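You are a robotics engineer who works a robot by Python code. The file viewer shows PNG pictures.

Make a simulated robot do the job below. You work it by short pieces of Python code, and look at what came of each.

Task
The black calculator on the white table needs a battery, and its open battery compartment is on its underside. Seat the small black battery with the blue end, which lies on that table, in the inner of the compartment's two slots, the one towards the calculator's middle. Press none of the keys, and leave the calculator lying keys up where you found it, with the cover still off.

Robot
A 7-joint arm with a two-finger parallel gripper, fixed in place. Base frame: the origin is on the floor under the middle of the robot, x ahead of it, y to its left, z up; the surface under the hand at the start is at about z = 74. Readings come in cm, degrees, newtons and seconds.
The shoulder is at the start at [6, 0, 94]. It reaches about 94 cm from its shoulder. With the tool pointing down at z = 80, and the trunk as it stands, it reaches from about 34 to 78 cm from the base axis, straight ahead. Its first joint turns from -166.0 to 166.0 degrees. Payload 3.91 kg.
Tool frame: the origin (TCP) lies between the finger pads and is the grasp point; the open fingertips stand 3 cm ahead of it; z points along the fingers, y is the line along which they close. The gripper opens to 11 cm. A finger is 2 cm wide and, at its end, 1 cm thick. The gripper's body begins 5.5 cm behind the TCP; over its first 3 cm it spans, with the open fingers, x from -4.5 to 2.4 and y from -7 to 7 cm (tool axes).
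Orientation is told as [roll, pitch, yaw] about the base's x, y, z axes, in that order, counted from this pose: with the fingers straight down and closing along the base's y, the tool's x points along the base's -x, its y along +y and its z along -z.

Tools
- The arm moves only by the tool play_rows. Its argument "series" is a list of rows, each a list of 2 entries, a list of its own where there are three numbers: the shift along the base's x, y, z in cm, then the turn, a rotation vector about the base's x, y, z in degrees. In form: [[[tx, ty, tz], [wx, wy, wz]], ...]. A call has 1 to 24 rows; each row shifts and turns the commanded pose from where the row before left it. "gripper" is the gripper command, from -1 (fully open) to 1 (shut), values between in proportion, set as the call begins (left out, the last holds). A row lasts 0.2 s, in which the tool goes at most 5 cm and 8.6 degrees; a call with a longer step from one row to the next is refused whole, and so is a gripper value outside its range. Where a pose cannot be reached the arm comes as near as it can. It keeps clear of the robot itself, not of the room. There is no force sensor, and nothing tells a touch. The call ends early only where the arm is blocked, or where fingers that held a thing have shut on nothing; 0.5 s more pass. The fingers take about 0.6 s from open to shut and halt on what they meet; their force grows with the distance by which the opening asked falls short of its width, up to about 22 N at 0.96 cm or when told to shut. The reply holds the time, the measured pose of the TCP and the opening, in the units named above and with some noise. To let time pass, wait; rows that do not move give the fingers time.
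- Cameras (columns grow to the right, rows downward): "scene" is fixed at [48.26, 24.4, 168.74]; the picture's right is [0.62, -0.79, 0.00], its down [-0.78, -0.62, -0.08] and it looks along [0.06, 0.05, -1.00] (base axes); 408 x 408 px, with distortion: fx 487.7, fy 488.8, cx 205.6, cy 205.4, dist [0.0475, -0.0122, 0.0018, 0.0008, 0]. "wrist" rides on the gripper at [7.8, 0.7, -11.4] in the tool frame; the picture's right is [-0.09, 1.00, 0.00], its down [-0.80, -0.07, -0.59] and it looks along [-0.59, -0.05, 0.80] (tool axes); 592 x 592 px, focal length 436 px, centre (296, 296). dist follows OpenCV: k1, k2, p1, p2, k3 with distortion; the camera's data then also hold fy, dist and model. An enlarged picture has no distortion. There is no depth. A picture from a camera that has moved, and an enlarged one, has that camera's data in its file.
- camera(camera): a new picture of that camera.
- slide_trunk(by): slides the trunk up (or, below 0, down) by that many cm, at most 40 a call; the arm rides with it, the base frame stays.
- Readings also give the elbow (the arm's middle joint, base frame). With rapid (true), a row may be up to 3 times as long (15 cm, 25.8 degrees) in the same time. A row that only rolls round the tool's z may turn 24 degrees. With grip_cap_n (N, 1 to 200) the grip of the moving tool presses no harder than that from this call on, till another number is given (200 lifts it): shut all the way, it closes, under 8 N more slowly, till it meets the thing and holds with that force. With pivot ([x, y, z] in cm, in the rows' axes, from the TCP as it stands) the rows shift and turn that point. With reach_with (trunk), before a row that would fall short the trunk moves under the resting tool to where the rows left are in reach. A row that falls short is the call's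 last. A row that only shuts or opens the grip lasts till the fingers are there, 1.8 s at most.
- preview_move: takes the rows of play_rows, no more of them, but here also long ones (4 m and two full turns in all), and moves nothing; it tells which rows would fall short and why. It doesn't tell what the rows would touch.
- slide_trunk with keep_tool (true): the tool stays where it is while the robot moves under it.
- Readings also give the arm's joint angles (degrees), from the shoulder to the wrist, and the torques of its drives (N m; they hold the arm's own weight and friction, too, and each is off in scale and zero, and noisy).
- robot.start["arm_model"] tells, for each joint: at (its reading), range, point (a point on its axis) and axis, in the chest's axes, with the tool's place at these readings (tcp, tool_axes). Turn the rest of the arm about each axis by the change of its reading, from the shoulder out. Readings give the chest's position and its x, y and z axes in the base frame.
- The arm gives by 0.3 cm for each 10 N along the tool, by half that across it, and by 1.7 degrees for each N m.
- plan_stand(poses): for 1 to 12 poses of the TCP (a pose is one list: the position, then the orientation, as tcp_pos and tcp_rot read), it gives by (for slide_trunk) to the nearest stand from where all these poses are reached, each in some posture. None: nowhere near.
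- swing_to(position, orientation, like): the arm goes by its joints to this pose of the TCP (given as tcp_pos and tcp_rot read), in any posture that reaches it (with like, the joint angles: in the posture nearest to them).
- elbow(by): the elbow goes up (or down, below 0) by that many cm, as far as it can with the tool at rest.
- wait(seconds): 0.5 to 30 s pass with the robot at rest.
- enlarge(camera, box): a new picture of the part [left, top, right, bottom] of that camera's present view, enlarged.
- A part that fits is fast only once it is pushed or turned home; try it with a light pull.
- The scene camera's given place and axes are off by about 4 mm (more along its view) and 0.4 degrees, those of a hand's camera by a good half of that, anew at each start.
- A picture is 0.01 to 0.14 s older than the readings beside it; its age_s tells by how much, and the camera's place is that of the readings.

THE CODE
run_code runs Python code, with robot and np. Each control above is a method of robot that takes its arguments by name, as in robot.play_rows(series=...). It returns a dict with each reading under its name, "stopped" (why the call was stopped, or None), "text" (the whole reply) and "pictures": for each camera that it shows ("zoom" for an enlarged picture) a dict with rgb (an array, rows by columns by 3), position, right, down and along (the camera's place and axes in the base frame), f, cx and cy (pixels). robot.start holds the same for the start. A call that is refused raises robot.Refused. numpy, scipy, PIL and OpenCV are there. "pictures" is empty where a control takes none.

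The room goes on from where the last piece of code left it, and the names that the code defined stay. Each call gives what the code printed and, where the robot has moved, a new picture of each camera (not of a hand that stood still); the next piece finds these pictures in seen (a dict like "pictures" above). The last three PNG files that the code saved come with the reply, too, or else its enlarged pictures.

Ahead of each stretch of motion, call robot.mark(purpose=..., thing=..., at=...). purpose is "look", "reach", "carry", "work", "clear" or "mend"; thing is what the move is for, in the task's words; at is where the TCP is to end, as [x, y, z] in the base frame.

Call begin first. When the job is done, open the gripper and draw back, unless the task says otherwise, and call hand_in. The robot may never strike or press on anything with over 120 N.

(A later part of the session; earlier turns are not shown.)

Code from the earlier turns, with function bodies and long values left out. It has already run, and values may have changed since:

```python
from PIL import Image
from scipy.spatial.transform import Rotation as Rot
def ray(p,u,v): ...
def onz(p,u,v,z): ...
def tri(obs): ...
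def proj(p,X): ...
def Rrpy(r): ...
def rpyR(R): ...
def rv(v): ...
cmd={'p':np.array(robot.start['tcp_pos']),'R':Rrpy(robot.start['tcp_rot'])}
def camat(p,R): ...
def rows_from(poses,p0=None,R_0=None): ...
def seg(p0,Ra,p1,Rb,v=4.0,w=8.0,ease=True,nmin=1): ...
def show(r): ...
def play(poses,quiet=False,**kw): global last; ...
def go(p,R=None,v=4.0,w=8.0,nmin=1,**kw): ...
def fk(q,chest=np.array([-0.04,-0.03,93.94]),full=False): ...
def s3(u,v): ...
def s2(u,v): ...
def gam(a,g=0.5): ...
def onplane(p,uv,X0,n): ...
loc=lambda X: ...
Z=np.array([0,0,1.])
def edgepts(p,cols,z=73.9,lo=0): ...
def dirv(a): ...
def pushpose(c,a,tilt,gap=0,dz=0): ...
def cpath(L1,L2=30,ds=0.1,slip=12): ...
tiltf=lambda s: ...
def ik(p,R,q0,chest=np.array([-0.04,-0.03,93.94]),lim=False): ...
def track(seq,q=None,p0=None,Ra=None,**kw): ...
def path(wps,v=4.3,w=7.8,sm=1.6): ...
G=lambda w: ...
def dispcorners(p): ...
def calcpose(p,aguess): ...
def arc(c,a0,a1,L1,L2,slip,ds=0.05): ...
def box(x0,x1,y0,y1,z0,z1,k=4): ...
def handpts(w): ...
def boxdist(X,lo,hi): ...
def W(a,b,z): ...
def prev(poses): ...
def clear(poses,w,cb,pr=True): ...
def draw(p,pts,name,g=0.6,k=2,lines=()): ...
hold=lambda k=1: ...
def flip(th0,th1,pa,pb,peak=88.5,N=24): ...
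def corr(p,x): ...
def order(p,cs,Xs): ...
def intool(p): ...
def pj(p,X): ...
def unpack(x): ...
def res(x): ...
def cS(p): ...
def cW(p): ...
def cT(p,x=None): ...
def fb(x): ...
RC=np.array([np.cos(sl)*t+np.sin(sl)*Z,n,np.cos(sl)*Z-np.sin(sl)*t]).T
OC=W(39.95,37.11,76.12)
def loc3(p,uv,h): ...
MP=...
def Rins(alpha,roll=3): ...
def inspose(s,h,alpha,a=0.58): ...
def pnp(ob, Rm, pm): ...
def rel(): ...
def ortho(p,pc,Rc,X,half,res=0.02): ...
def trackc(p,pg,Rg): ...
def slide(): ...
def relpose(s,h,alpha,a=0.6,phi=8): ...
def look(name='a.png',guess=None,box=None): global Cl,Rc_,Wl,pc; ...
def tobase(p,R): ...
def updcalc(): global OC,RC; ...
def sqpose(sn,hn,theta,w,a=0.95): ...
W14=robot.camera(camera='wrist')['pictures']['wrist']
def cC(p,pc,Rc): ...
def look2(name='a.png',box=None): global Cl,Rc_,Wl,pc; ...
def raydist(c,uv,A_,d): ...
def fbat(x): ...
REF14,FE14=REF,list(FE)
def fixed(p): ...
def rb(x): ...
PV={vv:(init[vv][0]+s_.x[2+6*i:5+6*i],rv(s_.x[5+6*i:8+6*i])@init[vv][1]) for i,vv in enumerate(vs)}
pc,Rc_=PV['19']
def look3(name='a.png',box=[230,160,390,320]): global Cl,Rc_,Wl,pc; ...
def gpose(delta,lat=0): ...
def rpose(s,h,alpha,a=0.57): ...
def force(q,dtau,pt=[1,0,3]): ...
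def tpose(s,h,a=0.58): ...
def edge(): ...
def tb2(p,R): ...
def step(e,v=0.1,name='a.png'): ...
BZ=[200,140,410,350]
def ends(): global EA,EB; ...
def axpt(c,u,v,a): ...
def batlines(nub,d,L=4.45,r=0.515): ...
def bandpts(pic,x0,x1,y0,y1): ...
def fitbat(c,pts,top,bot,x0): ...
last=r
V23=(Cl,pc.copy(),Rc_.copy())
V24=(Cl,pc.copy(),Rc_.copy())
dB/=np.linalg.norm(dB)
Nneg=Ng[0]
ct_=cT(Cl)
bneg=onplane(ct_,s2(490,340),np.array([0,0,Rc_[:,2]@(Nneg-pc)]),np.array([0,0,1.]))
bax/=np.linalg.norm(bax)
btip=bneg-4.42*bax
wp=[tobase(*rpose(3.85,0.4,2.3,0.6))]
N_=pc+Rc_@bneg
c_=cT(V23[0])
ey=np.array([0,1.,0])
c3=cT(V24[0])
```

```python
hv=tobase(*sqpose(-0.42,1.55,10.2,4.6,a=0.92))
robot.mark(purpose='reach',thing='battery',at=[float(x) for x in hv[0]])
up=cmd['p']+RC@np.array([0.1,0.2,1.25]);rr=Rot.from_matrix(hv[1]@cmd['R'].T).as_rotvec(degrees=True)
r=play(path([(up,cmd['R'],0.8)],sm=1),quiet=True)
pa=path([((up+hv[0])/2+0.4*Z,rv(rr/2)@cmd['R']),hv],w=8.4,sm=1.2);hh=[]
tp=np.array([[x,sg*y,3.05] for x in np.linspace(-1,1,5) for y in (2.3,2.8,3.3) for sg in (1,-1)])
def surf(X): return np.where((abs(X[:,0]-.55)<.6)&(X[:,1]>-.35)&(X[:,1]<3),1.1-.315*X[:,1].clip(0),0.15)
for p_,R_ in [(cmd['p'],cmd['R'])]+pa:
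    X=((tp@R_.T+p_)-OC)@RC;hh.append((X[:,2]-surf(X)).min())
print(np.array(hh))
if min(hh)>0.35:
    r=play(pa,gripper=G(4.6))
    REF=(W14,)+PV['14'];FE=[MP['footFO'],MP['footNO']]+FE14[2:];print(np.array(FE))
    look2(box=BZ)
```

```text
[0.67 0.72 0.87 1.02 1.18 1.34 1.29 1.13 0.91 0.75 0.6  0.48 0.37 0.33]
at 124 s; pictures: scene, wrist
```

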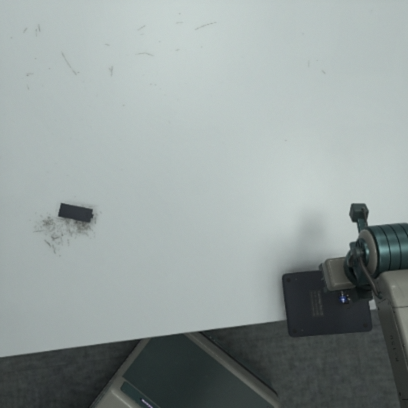

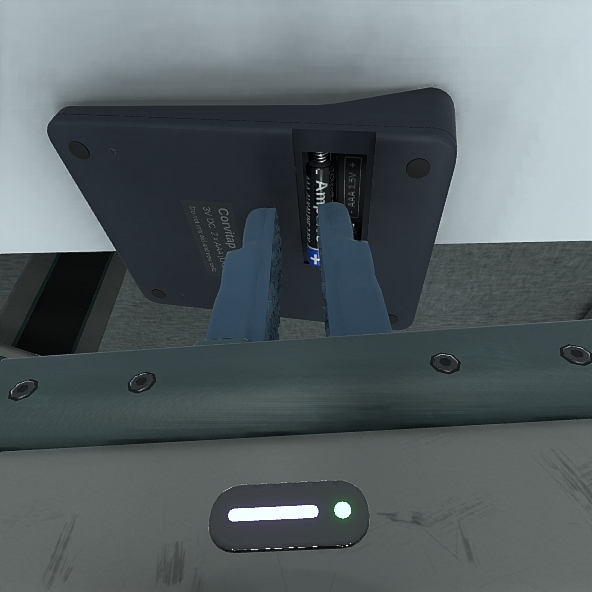

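```python
r=play(pa,gripper=G(4.6))
REF=(W14,)+PV['14'];FE=[MP['footFO'],MP['footNO']]+FE14[2:];print(np.array(FE));print(MP)
look2(box=BZ);draw(cC(Wl,pc,Rc_),FE,'w.png')
```

```text
t 126.6 pos [56.41, -0.22, 80.46] rot [10.3, 7.3, 133.8] w 4.64 stop None
  q [33.3, 47.9, 54.6, 102.0, 124.5, -66.2, 91.9] tau [-0.15, -19.76, 6.73, -5.31, -0.27, -0.21, 0.06]  cmd-meas [ 0.07 -0.07 -0.01]
[[ 4.04  4.62  0.17]
 [ 4.09 -4.81  0.17]
 [-3.7   1.7   0.15]
 [-4.6   1.7   0.15]
 [-3.7   0.3   0.15]
 [-4.6  -0.6   0.15]
 [-3.7  -0.8   0.15]
 [ 2.56  5.2  -0.  ]
 [-0.16  5.05  0.  ]]
{'NI': array([ 0.01, -0.02, -0.03]), 'NO': array([ 2.3 , -0.  , -0.03]), 'FI': array([-0.01,  4.88, -0.03]), 'FO': array([ 2.28,  4.9 , -0.03]), 'rI': array([-0.24, -1.03,  0.15]), 'rO': array([ 2.55, -1.02,  0.15]), 'nI': array([ 0.51, -1.57,  0.15]), 'nO': array([ 1.8 , -1.56,  0.15]), 'hNI': array([ 0.64, -0.69, -0.03]), 'hNO': array([ 1.67, -0.69, -0.03]), 'hFO': array([ 1.67, -0.16, -0.03]), 'hFI': array([ 0.64, -0.17, -0.03]), 'rFO': array([2.54, 5.69, 0.15]), 'footFO': array([4.04, 4.62, 0.17]), 'lab1': array([-3.07,  2.35,  0.15]), 'lab2': array([-5.26,  2.34,  0.15]), 'lab3': array([-3.05, -2.65,  0.15]), 'lab4': array([-5.25, -2.66,  0.15]), 'footNO': array([ 4.09, -4.81,  0.17]), 'footFI': array([-8.8 ,  4.53,  0.17]), 'footNI': array([-8.76, -4.9 ,  0.17]), 'scrF': array([-7.4 ,  4.55,  0.15]), 'scrN': array([-7.34, -4.86,  0.15])}
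fit 0.09 8 near [ 0.88 -0.37  1.48] far [0.86 4.19 0.61] rpy [  10.8    -0.18 -179.76] vs readings [ 0.17 -0.05 -0.1 ]
at 127 s; pictures: scene, wrist, a.png, w.png
```

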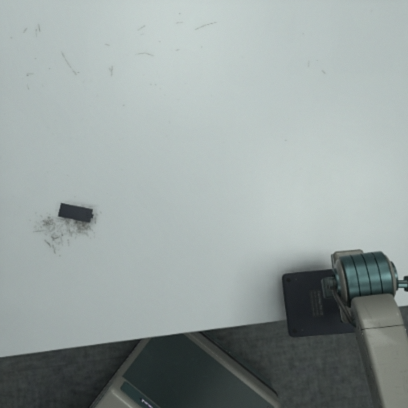

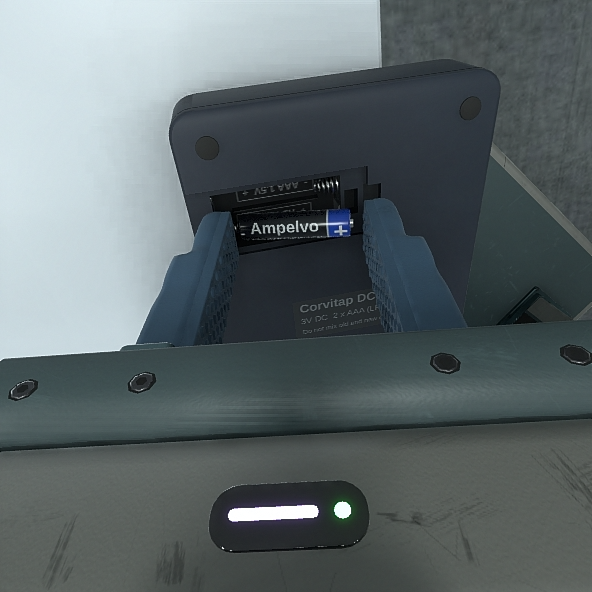

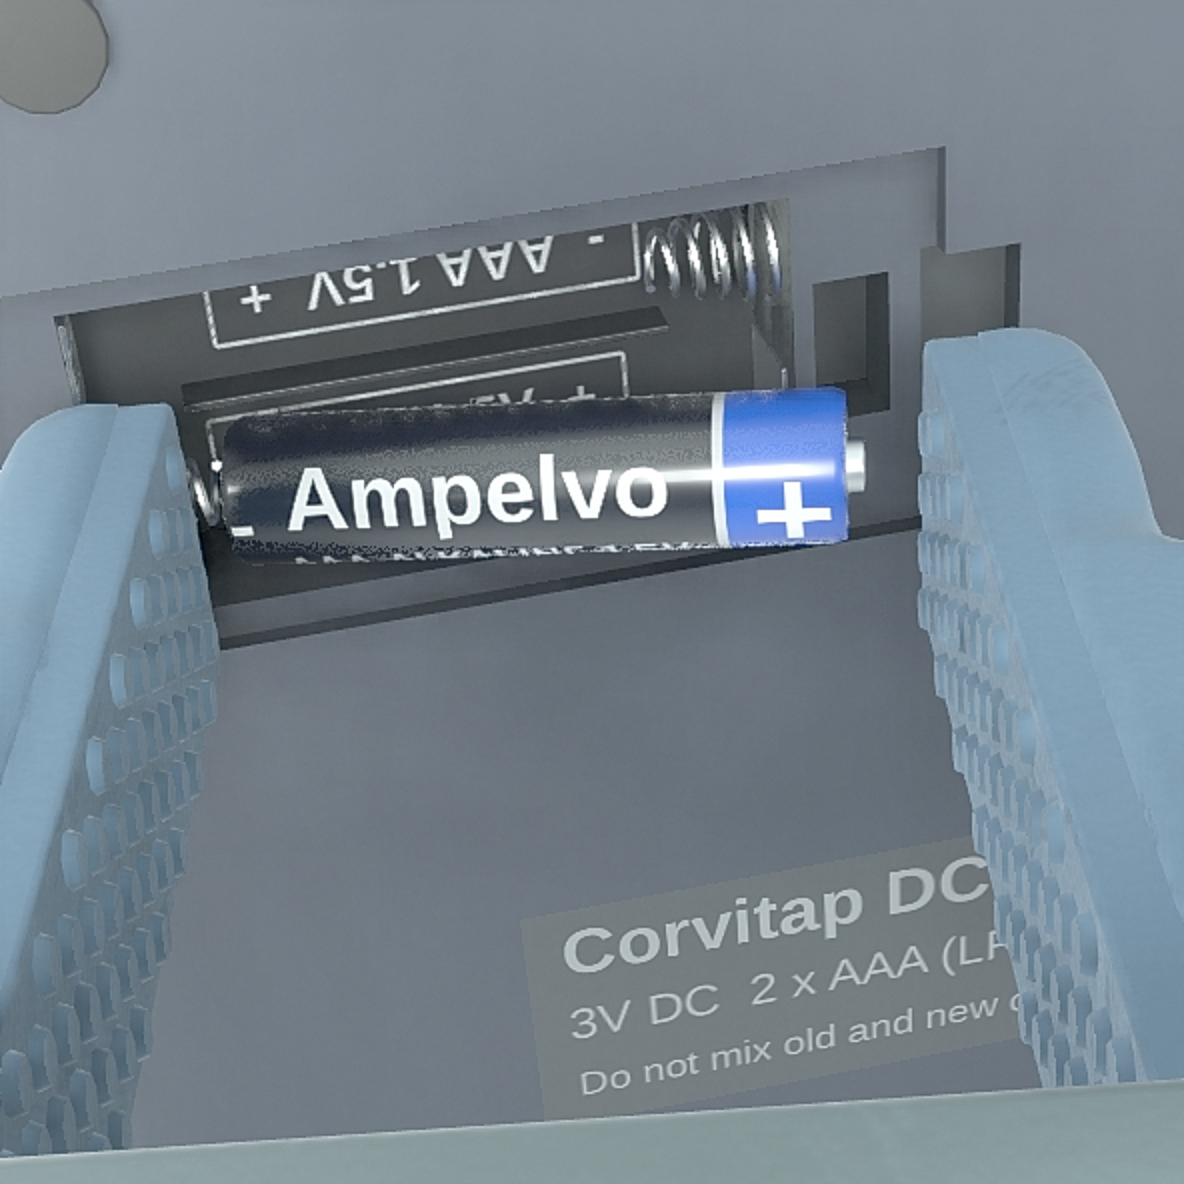

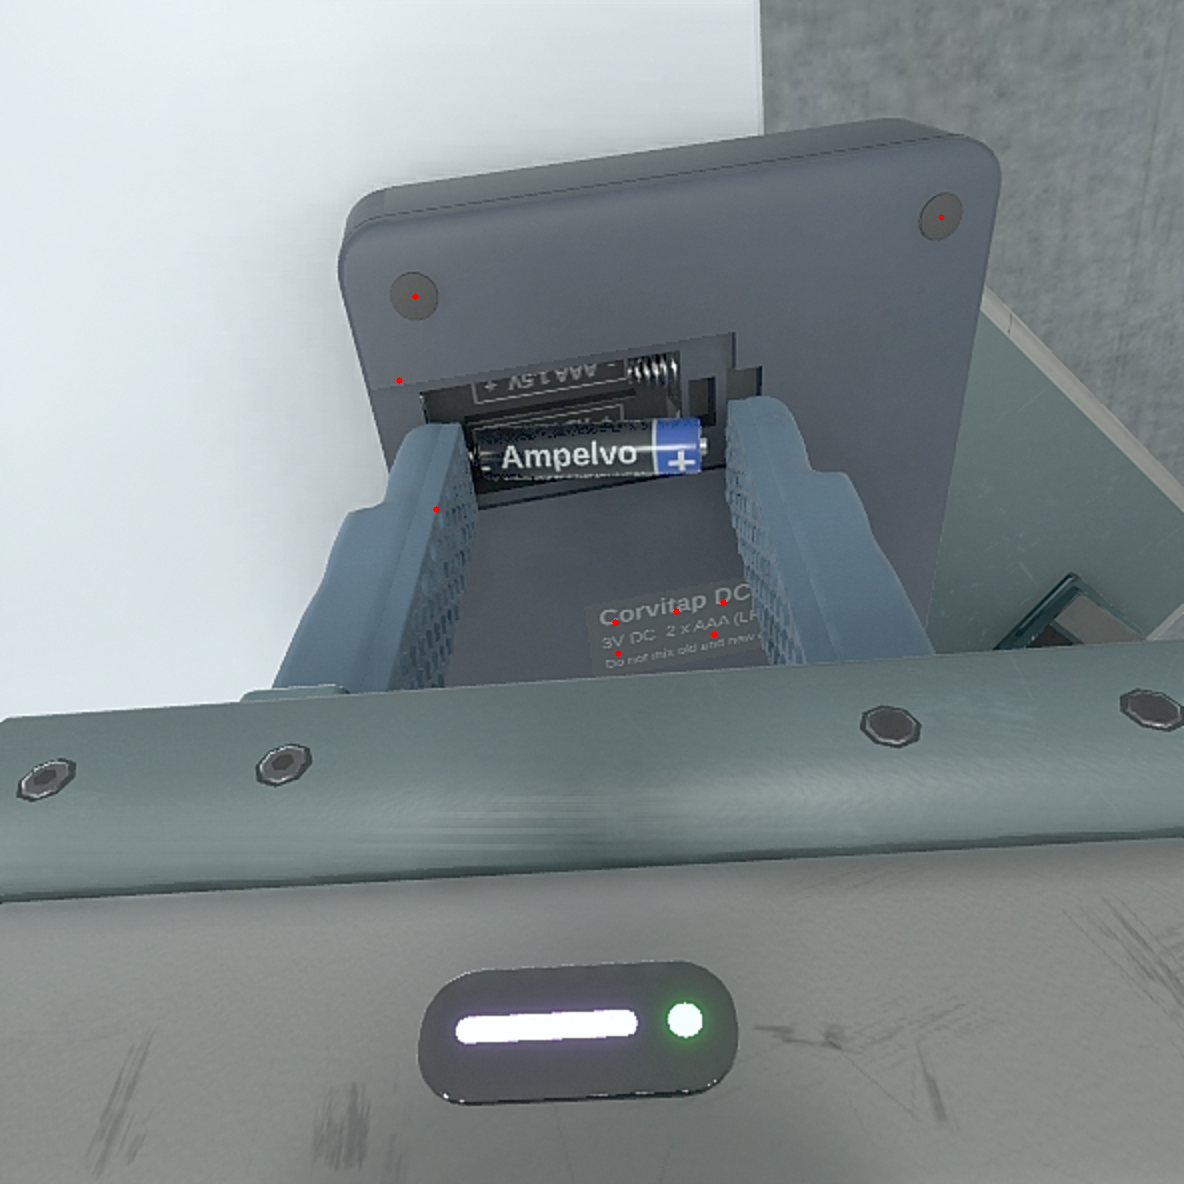

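```python
FE=FE[:-1];look2(box=BZ);updcalc();cc=cC(Cl,pc,Rc_);V25=(Cl,pc.copy(),Rc_.copy())
print('nub',axpt(cc,864,465,.53),'neg',axpt(cc,232,490,.53))
base=np.array(last['joint torques'])
def fpose(sf,hf,theta,w,a=0.92):
    R=rv([-theta,0,0])@Rrpy([0,0,180]);return np.array([a,sf,hf])-R@[0,-w/2,3],R
# fixed map from calculator-frame tool poses to commands, taken unloaded
M0=(cmd['p'].copy(),cmd['R'].copy(),pc.copy(),Rc_.copy(),RC.copy())
def tb(p,R): return M0[0]+M0[4]@(p-M0[2]),M0[4]@R@M0[3].T@M0[4].T@M0[1]
tg=tb(*fpose(4.12,0.03,10.3,4.62))
robot.mark(purpose='reach',thing='battery',at=[float(x) for x in tg[0]])
r=play(path([tg],v=0.2)+[tg]);look2(box=BZ)
print(force(last['joint angles'],np.array(last['joint torques'])-base,[0,-3,3]),slide().ravel())
```

```text
fit 0.08 8 near [ 0.88 -0.37  1.49] far [0.86 4.19 0.62] rpy [  10.79   -0.18 -179.77] vs readings [ 0.17 -0.05 -0.1 ]
calc rot change [ 0.54 -0.29 -0.06]
OC [39.9  37.03 76.36]
nub [ 0.53 -0.34  0.51] neg [ 0.53  3.96 -0.68]
t 127.9 pos [56.51, -0.37, 79.95] rot [9.7, 7.4, 133.2] w 4.62 stop None
  q [33.5, 48.1, 54.3, 102.4, 124.2, -65.1, 92.6] tau [-0.28, -18.01, 6.14, -4.88, -0.18, -0.18, 0.0]  cmd-meas [ 0.   -0.07 -0.09]
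fit 0.2 8 near [ 0.88 -0.43  1.05] far [0.9  4.12 0.23] rpy [ 10.22  -0.06 179.69] vs readings [-0.09 -0.05  0.12]
(array([-0.51,  0.05, -3.18]), array([0.28, 0.27, 0.7 ])) [0.29 0.12 0.02 0.14]
at 128 s; pictures: scene, wrist, a.png
```

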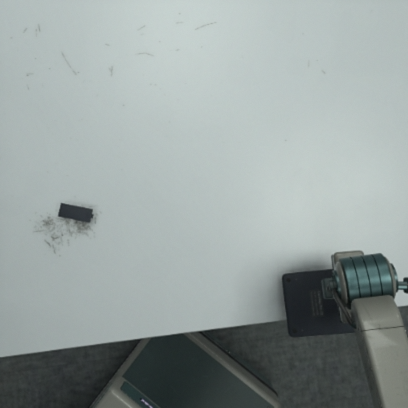

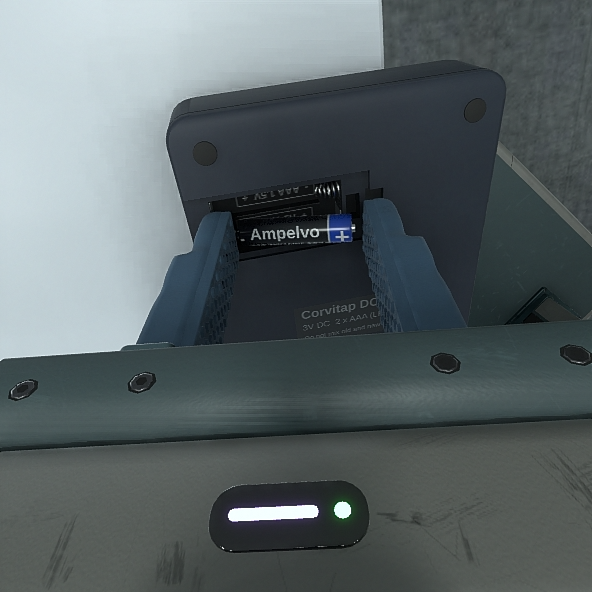

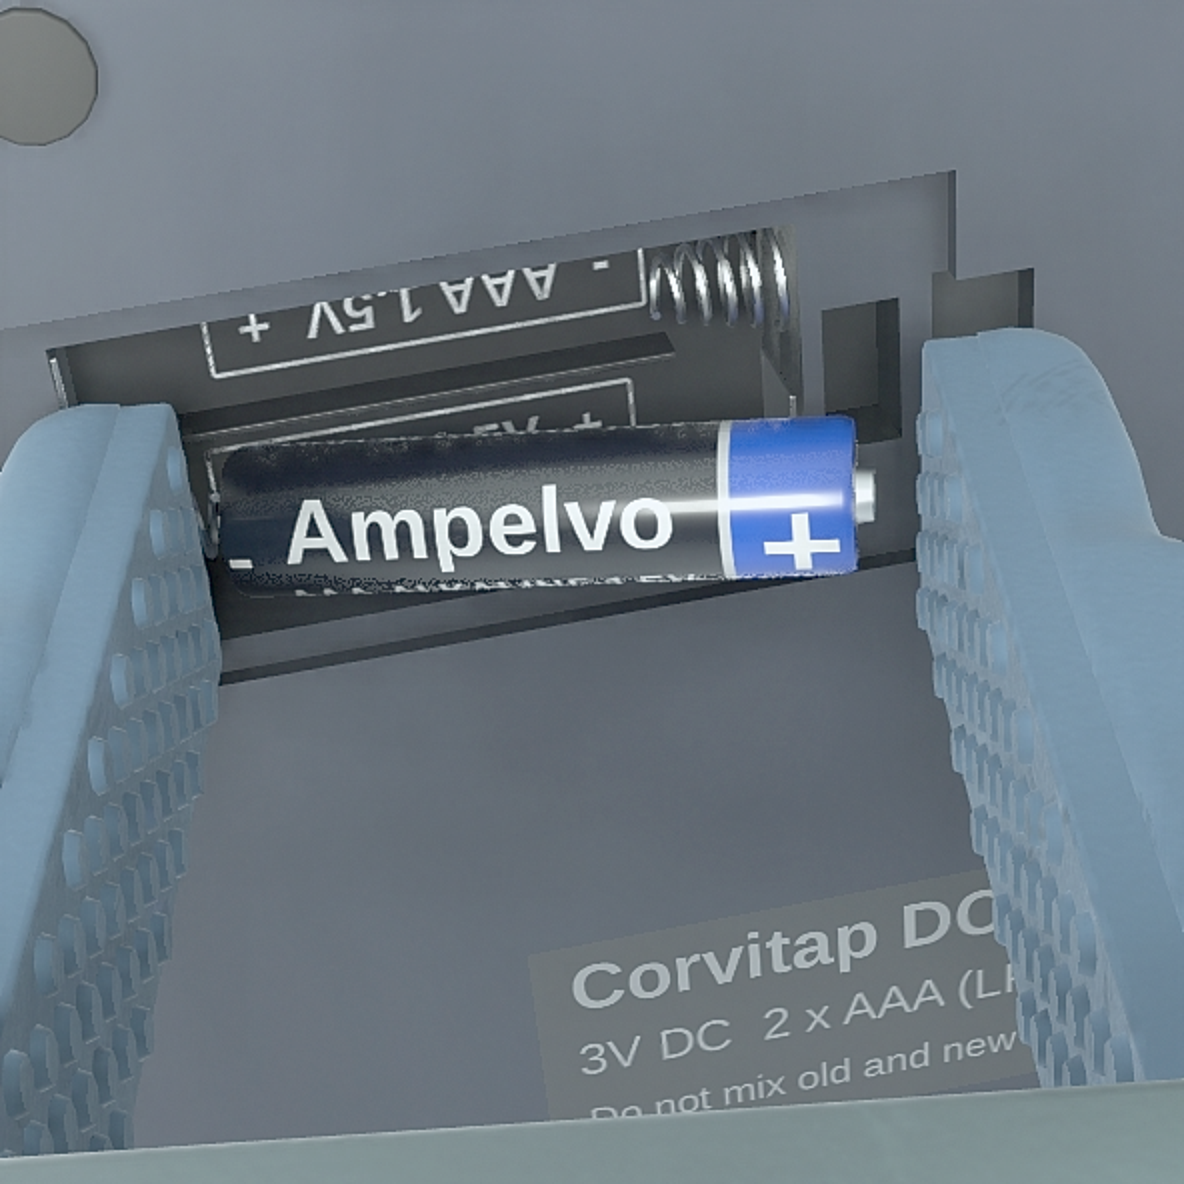

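```python
FE=[MP['footFO'],MP['footNO'],np.array([-3.6,1.8,.15]),np.array([-3.7,0.9,.15]),np.array([-3.7,0.1,.15]),np.array([2.56,5.2,0])]
look2(box=BZ);W26=Wl;PV['26']=(pc.copy(),Rc_.copy());REF=(W26,)+PV['26']
FE=FE26=FE[:5]+[np.array([2.7,5.1,0.05]),np.array([2.6,-1.0,0.1]),np.array([-3.3,2.1,.15])]
def fz(): print('F',force(last['joint angles'],np.array(last['joint torques'])-base,[0,-2.6,3])[0],'slid',slide().ravel())
tg=tb(*fpose(4.12,-0.07,9.3,4.62))
robot.mark(purpose='reach',thing='battery',at=[float(x) for x in tg[0]])
r=play([tg,tg]);look2(box=BZ);fz()
```

```text
fit 0.22 6 near [ 0.88 -0.43  1.05] far [0.9  4.12 0.23] rpy [ 10.21  -0.05 179.68] vs readings [-0.09 -0.05  0.12]
t 128.5 pos [56.45, -0.39, 79.82] rot [8.5, 7.6, 133.6] w 4.64 stop None
  q [34.4, 47.8, 54.7, 103.3, 123.8, -63.5, 92.5] tau [0.77, -16.81, 4.77, -4.2, -0.47, -0.45, -0.04]  cmd-meas [ 0.03 -0.1  -0.09]
fit 0.05 8 near [ 0.9  -0.46  0.93] far [0.91 4.12 0.2 ] rpy [  9.03  -0.14 179.87] vs readings [-0.03 -0.07  0.19]
F [ 0.65 -1.15 -6.58] slid [0.29 0.13 0.02 0.14]
at 129 s; pictures: scene, wrist, a.png
```

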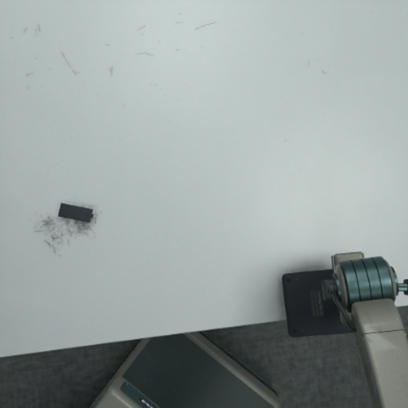

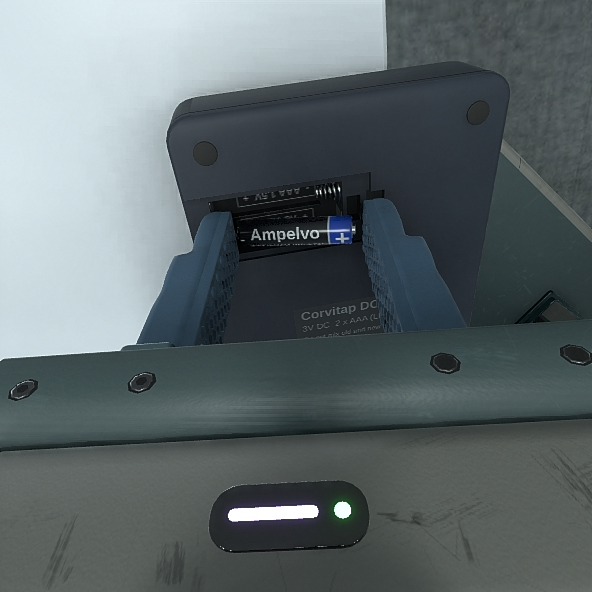

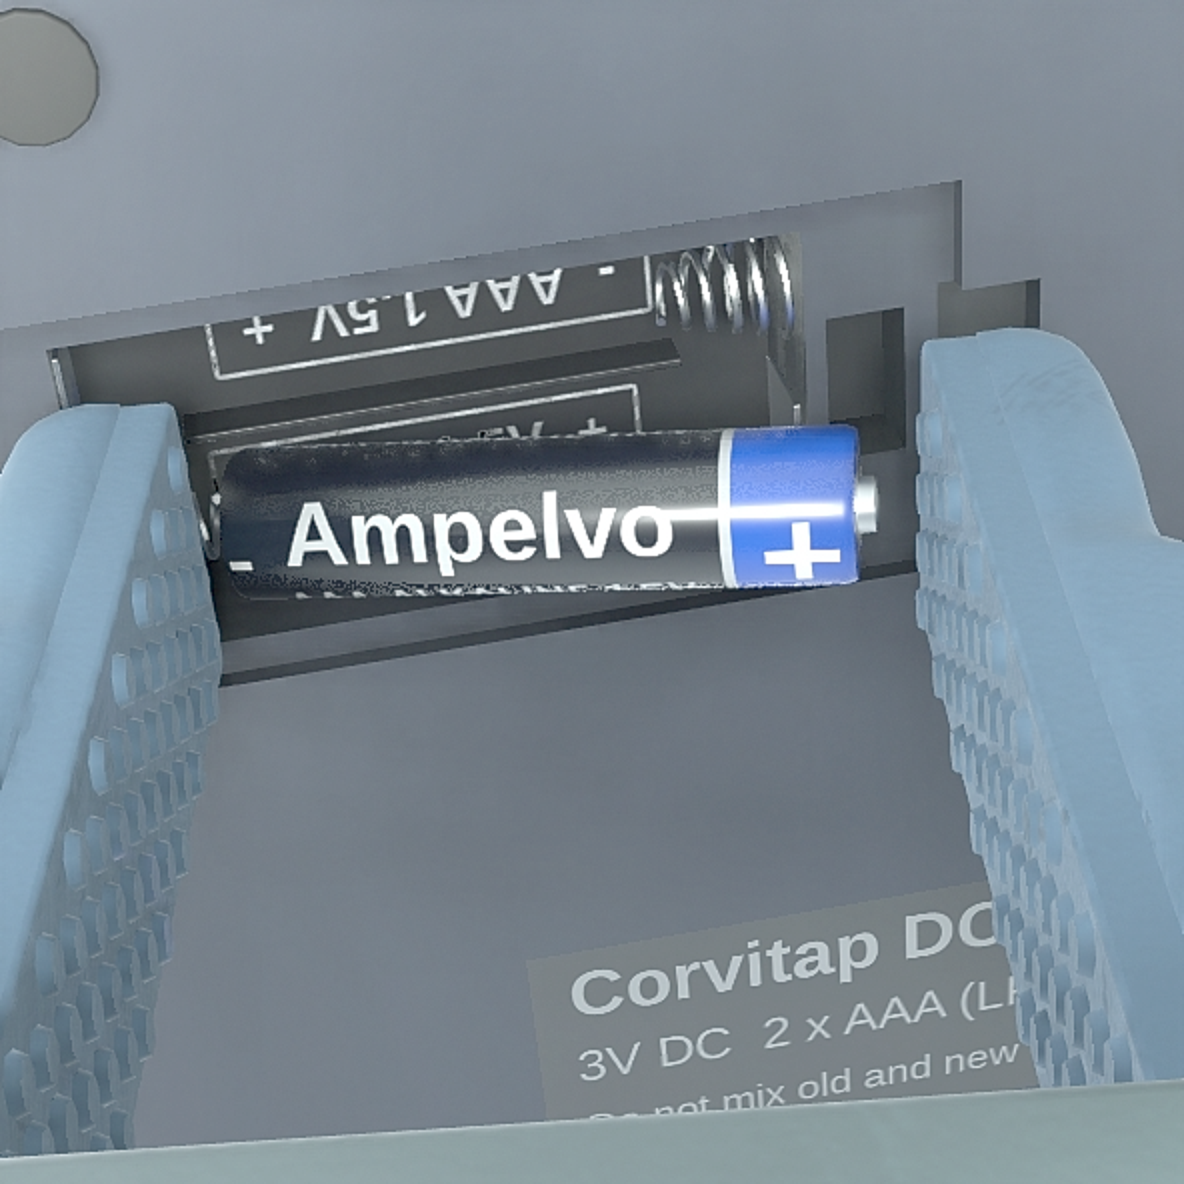

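```python
def ends():
    global EA,EB
    EA=robot.enlarge(camera='wrist',box=[205,185,305,285])['pictures']['zoom'];EB=robot.enlarge(camera='wrist',box=[295,180,395,280])['pictures']['zoom']
    Image.fromarray(np.hstack([gam(EA['rgb'],.6),gam(EB['rgb'],.6)])).resize((1776,888),Image.BICUBIC).save('e.png')
tg=tb(*fpose(4.14,-0.05,9.4,4.22))
robot.mark(purpose='work',thing='battery',at=[float(x) for x in tg[0]])
r=play([tg,tg,tg],gripper=G(4.15));look2(box=BZ);fz();ends()
```

```text
t 129.4 pos [56.61, -0.39, 79.73] rot [8.7, 7.5, 133.6] w 4.15 stop None
  q [33.9, 48.0, 54.5, 102.8, 123.8, -63.9, 92.4] tau [-0.22, -17.51, 6.34, -4.52, -0.19, 0.1, -0.11]  cmd-meas [ 0.03  0.05 -0.01]
fit 0.09 8 near [ 0.93 -0.17  0.86] far [0.94 3.93 0.21] rpy [  9.07  -0.16 179.81] vs readings [-0.1  -0.13  0.26]
F [-0.71  1.06 -4.67] slid [0.31 0.19 0.08 0.2 ]
at 129 s; pictures: scene, wrist, a.png, e.png
```

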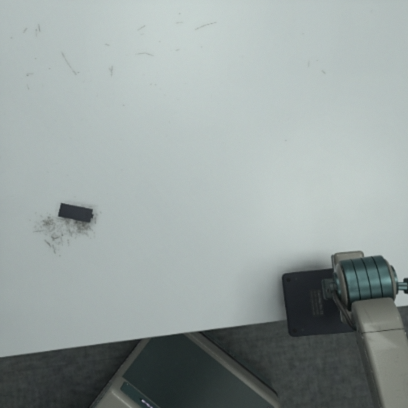

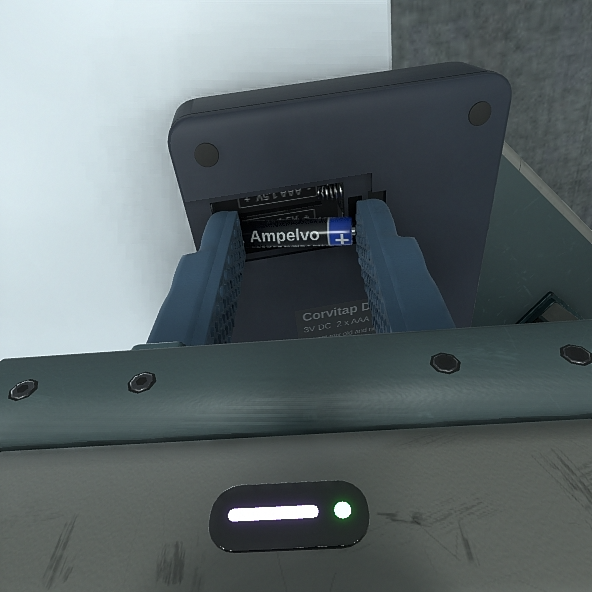

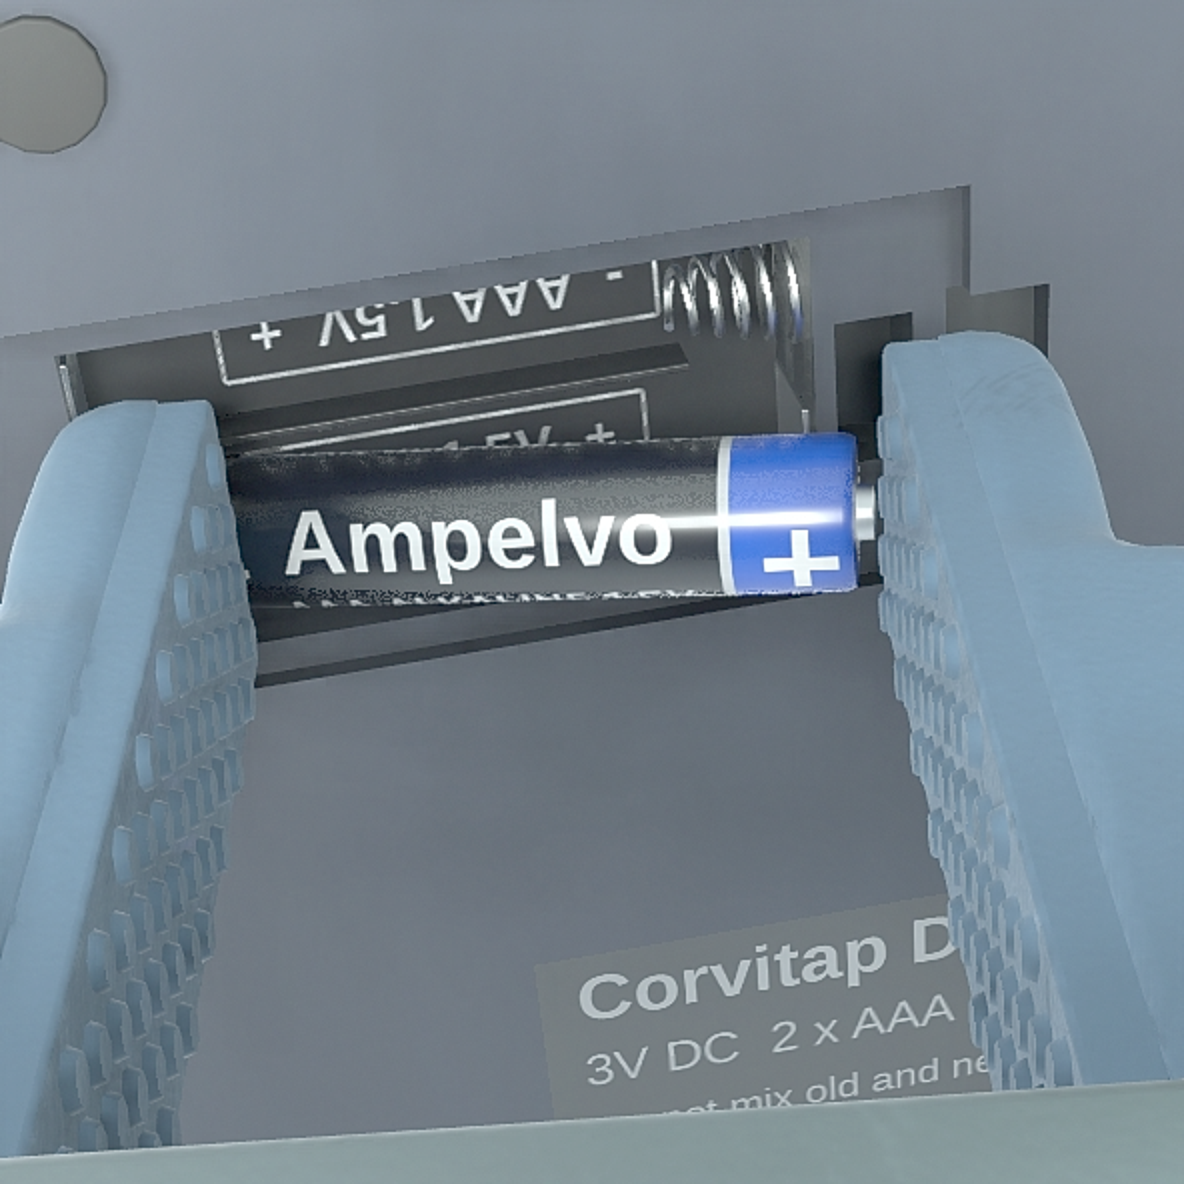

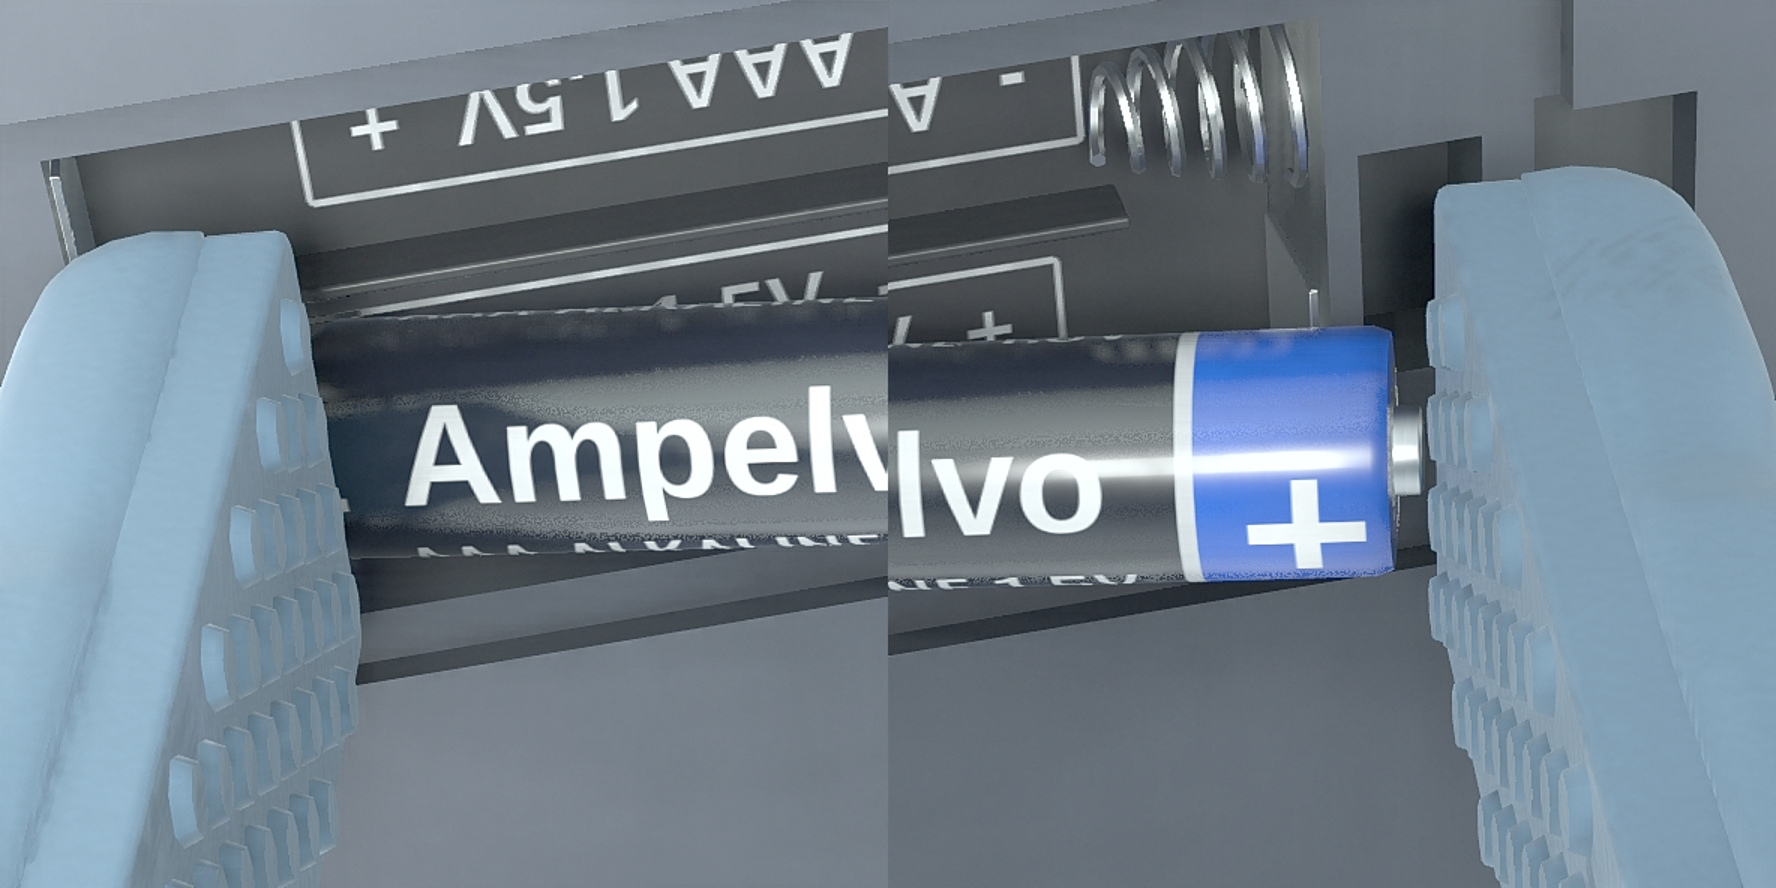

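```python
t1=tb(*fpose(4.14,-0.06,9.4,4.22,a=0.82));tg=tb(*fpose(3.97,-0.07,9.5,3.72,a=0.82))
robot.mark(purpose='work',thing='battery',at=[float(x) for x in tg[0]])
play([t1],quiet=True)
r=play([tg,tg,tg],gripper=G(3.70));look2(box=BZ);fz();ends()
```

```text
t 130.5 pos [56.54, -0.2, 79.77] rot [9.0, 7.6, 133.6] w 3.73 stop None
  q [33.5, 48.1, 54.2, 102.8, 123.7, -64.1, 92.7] tau [-0.94, -16.43, 5.96, -4.8, -0.02, 0.05, -0.09]  cmd-meas [ 0.1  -0.01 -0.12]
fit 0.39 8 near [ 0.79 -0.32  0.74] far [0.93 3.35 0.1 ] rpy [  9.8   -0.1  177.83] vs readings [ 0.02 -0.54  0.07]
F [-1.31  0.94 -5.83] slid [0.19 0.25 0.26 0.26]
at 131 s; pictures: scene, wrist, a.png, e.png
```

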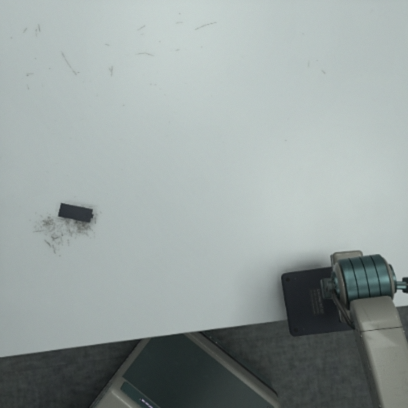

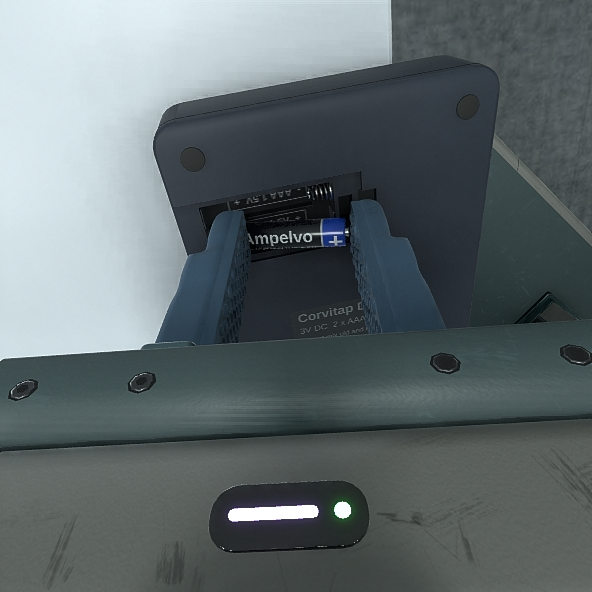

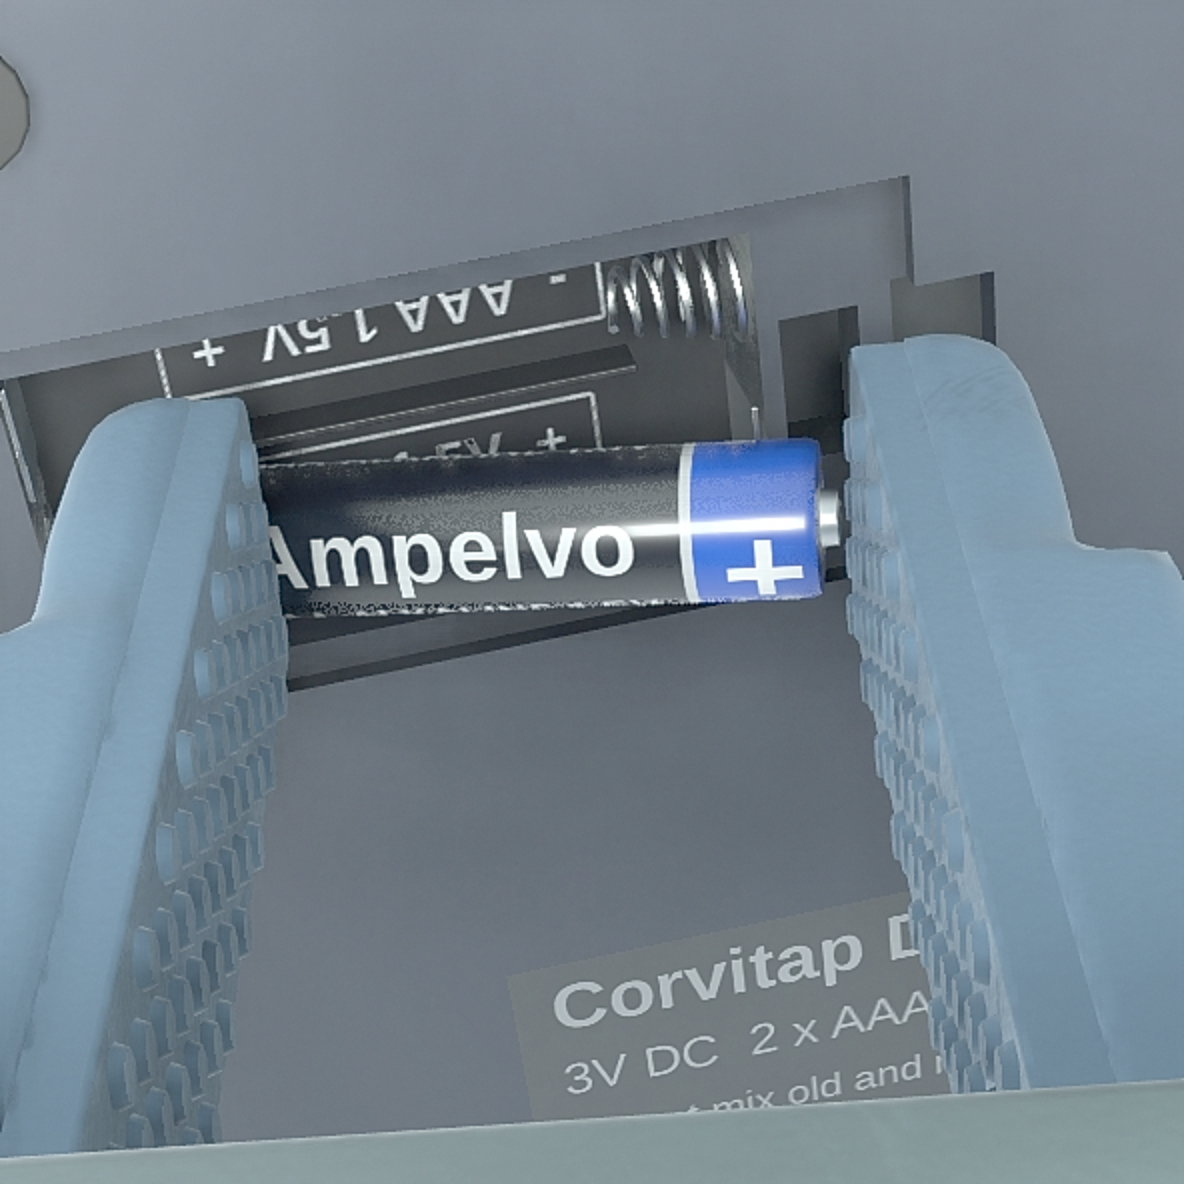

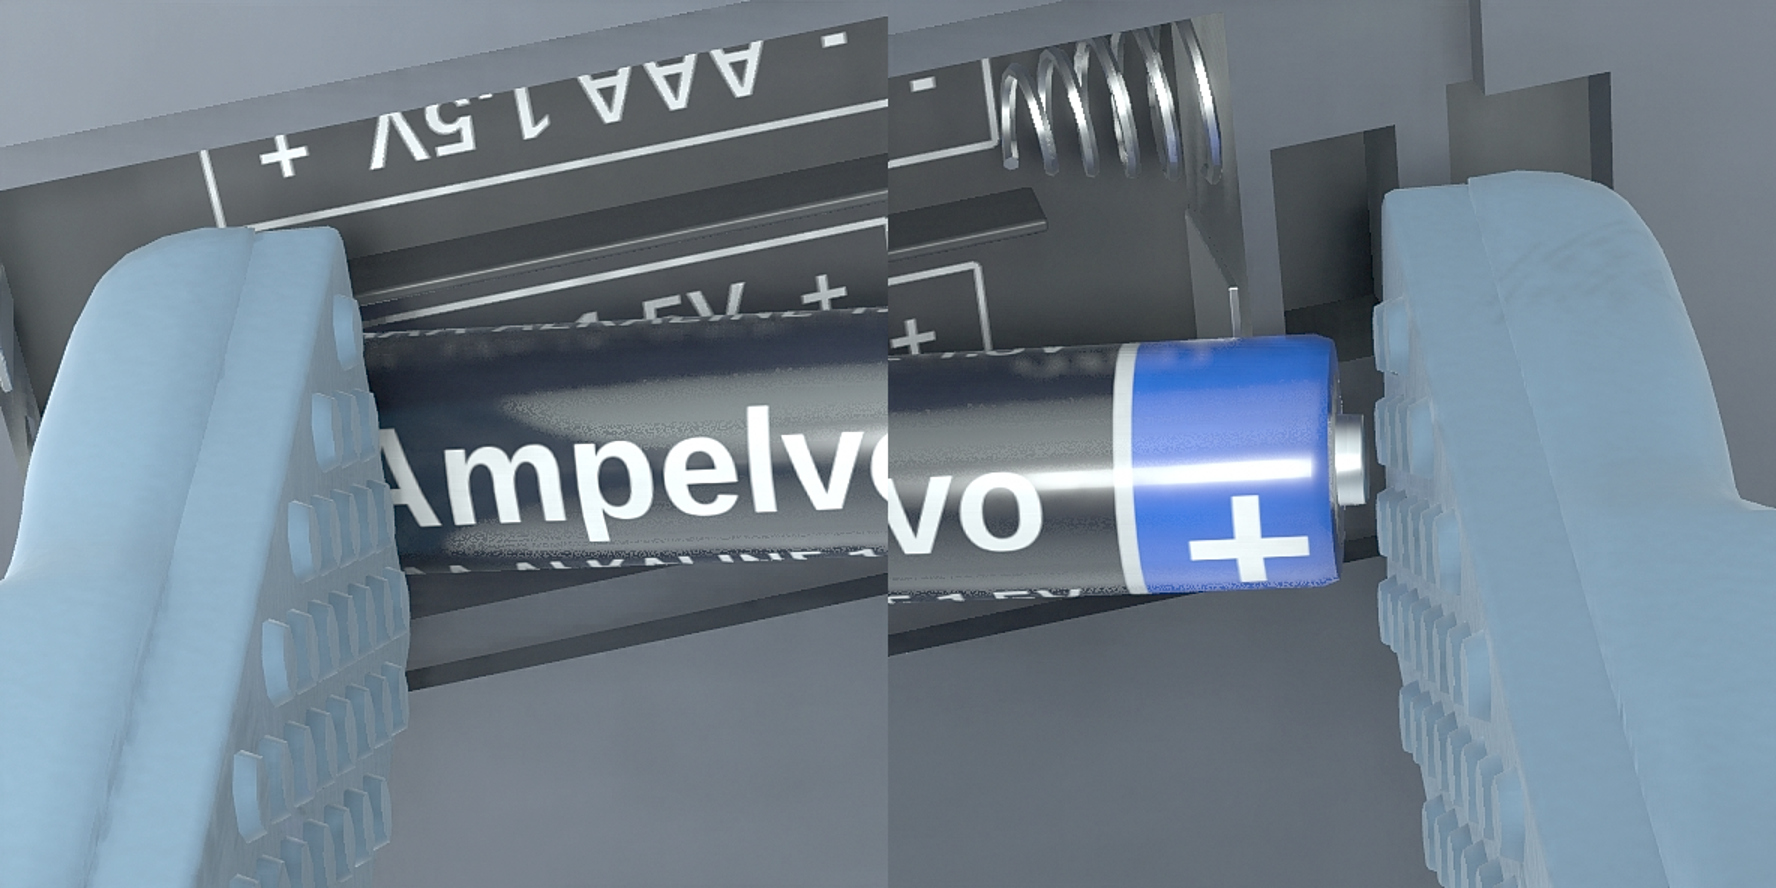

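```python
import time
t0_=tb(*fpose(3.95,0.75,10.5,3.72,a=0.9))
robot.mark(purpose='mend',thing='battery',at=[float(x) for x in t0_[0]])
r=play(path([t0_],v=0.5,sm=1),quiet=True);look2(box=BZ);updcalc()
hv=tobase(*sqpose(-0.62,1.55,13,6.9,a=1.1))
robot.mark(purpose='mend',thing='battery',at=[float(x) for x in hv[0]])
r=play(path([(cmd['p']+RC@np.array([0.1,0.7,0.1]),cmd['R']),hv],v=0.35,w=3,sm=1.2),gripper=G(6.9))
REF=(W14,)+PV['14'];FE=[MP['footFO'],MP['footNO']]+FE14[2:]
look2(box=BZ);print(slide().ravel())
```

```text
fit 0.18 8 near [ 0.76 -0.26  1.44] far [0.91 3.36 0.76] rpy [ 10.66  -0.01 177.67] vs readings [-0.1  -0.51  0.11]
calc rot change [ 0.03 -0.16  2.19]
OC [40.11 37.53 76.27]
t 133.1 pos [57.69, 0.49, 80.18] rot [12.5, 7.5, 135.5] w 6.97 stop None
  q [30.4, 50.2, 54.0, 98.1, 123.8, -69.8, 90.6] tau [-0.65, -20.04, 6.62, -5.28, -0.27, -0.23, 0.03]  cmd-meas [0.08 0.08 0.01]
fit 0.06 9 near [ 1.19 -0.68  1.56] far [ 1.23  6.11 -0.01] rpy [ 13.    -0.18 179.62] vs readings [ 0.06  0.03 -0.06]
[0.2  0.25 0.27 0.25]
at 133 s; pictures: scene, wrist, a.png
```

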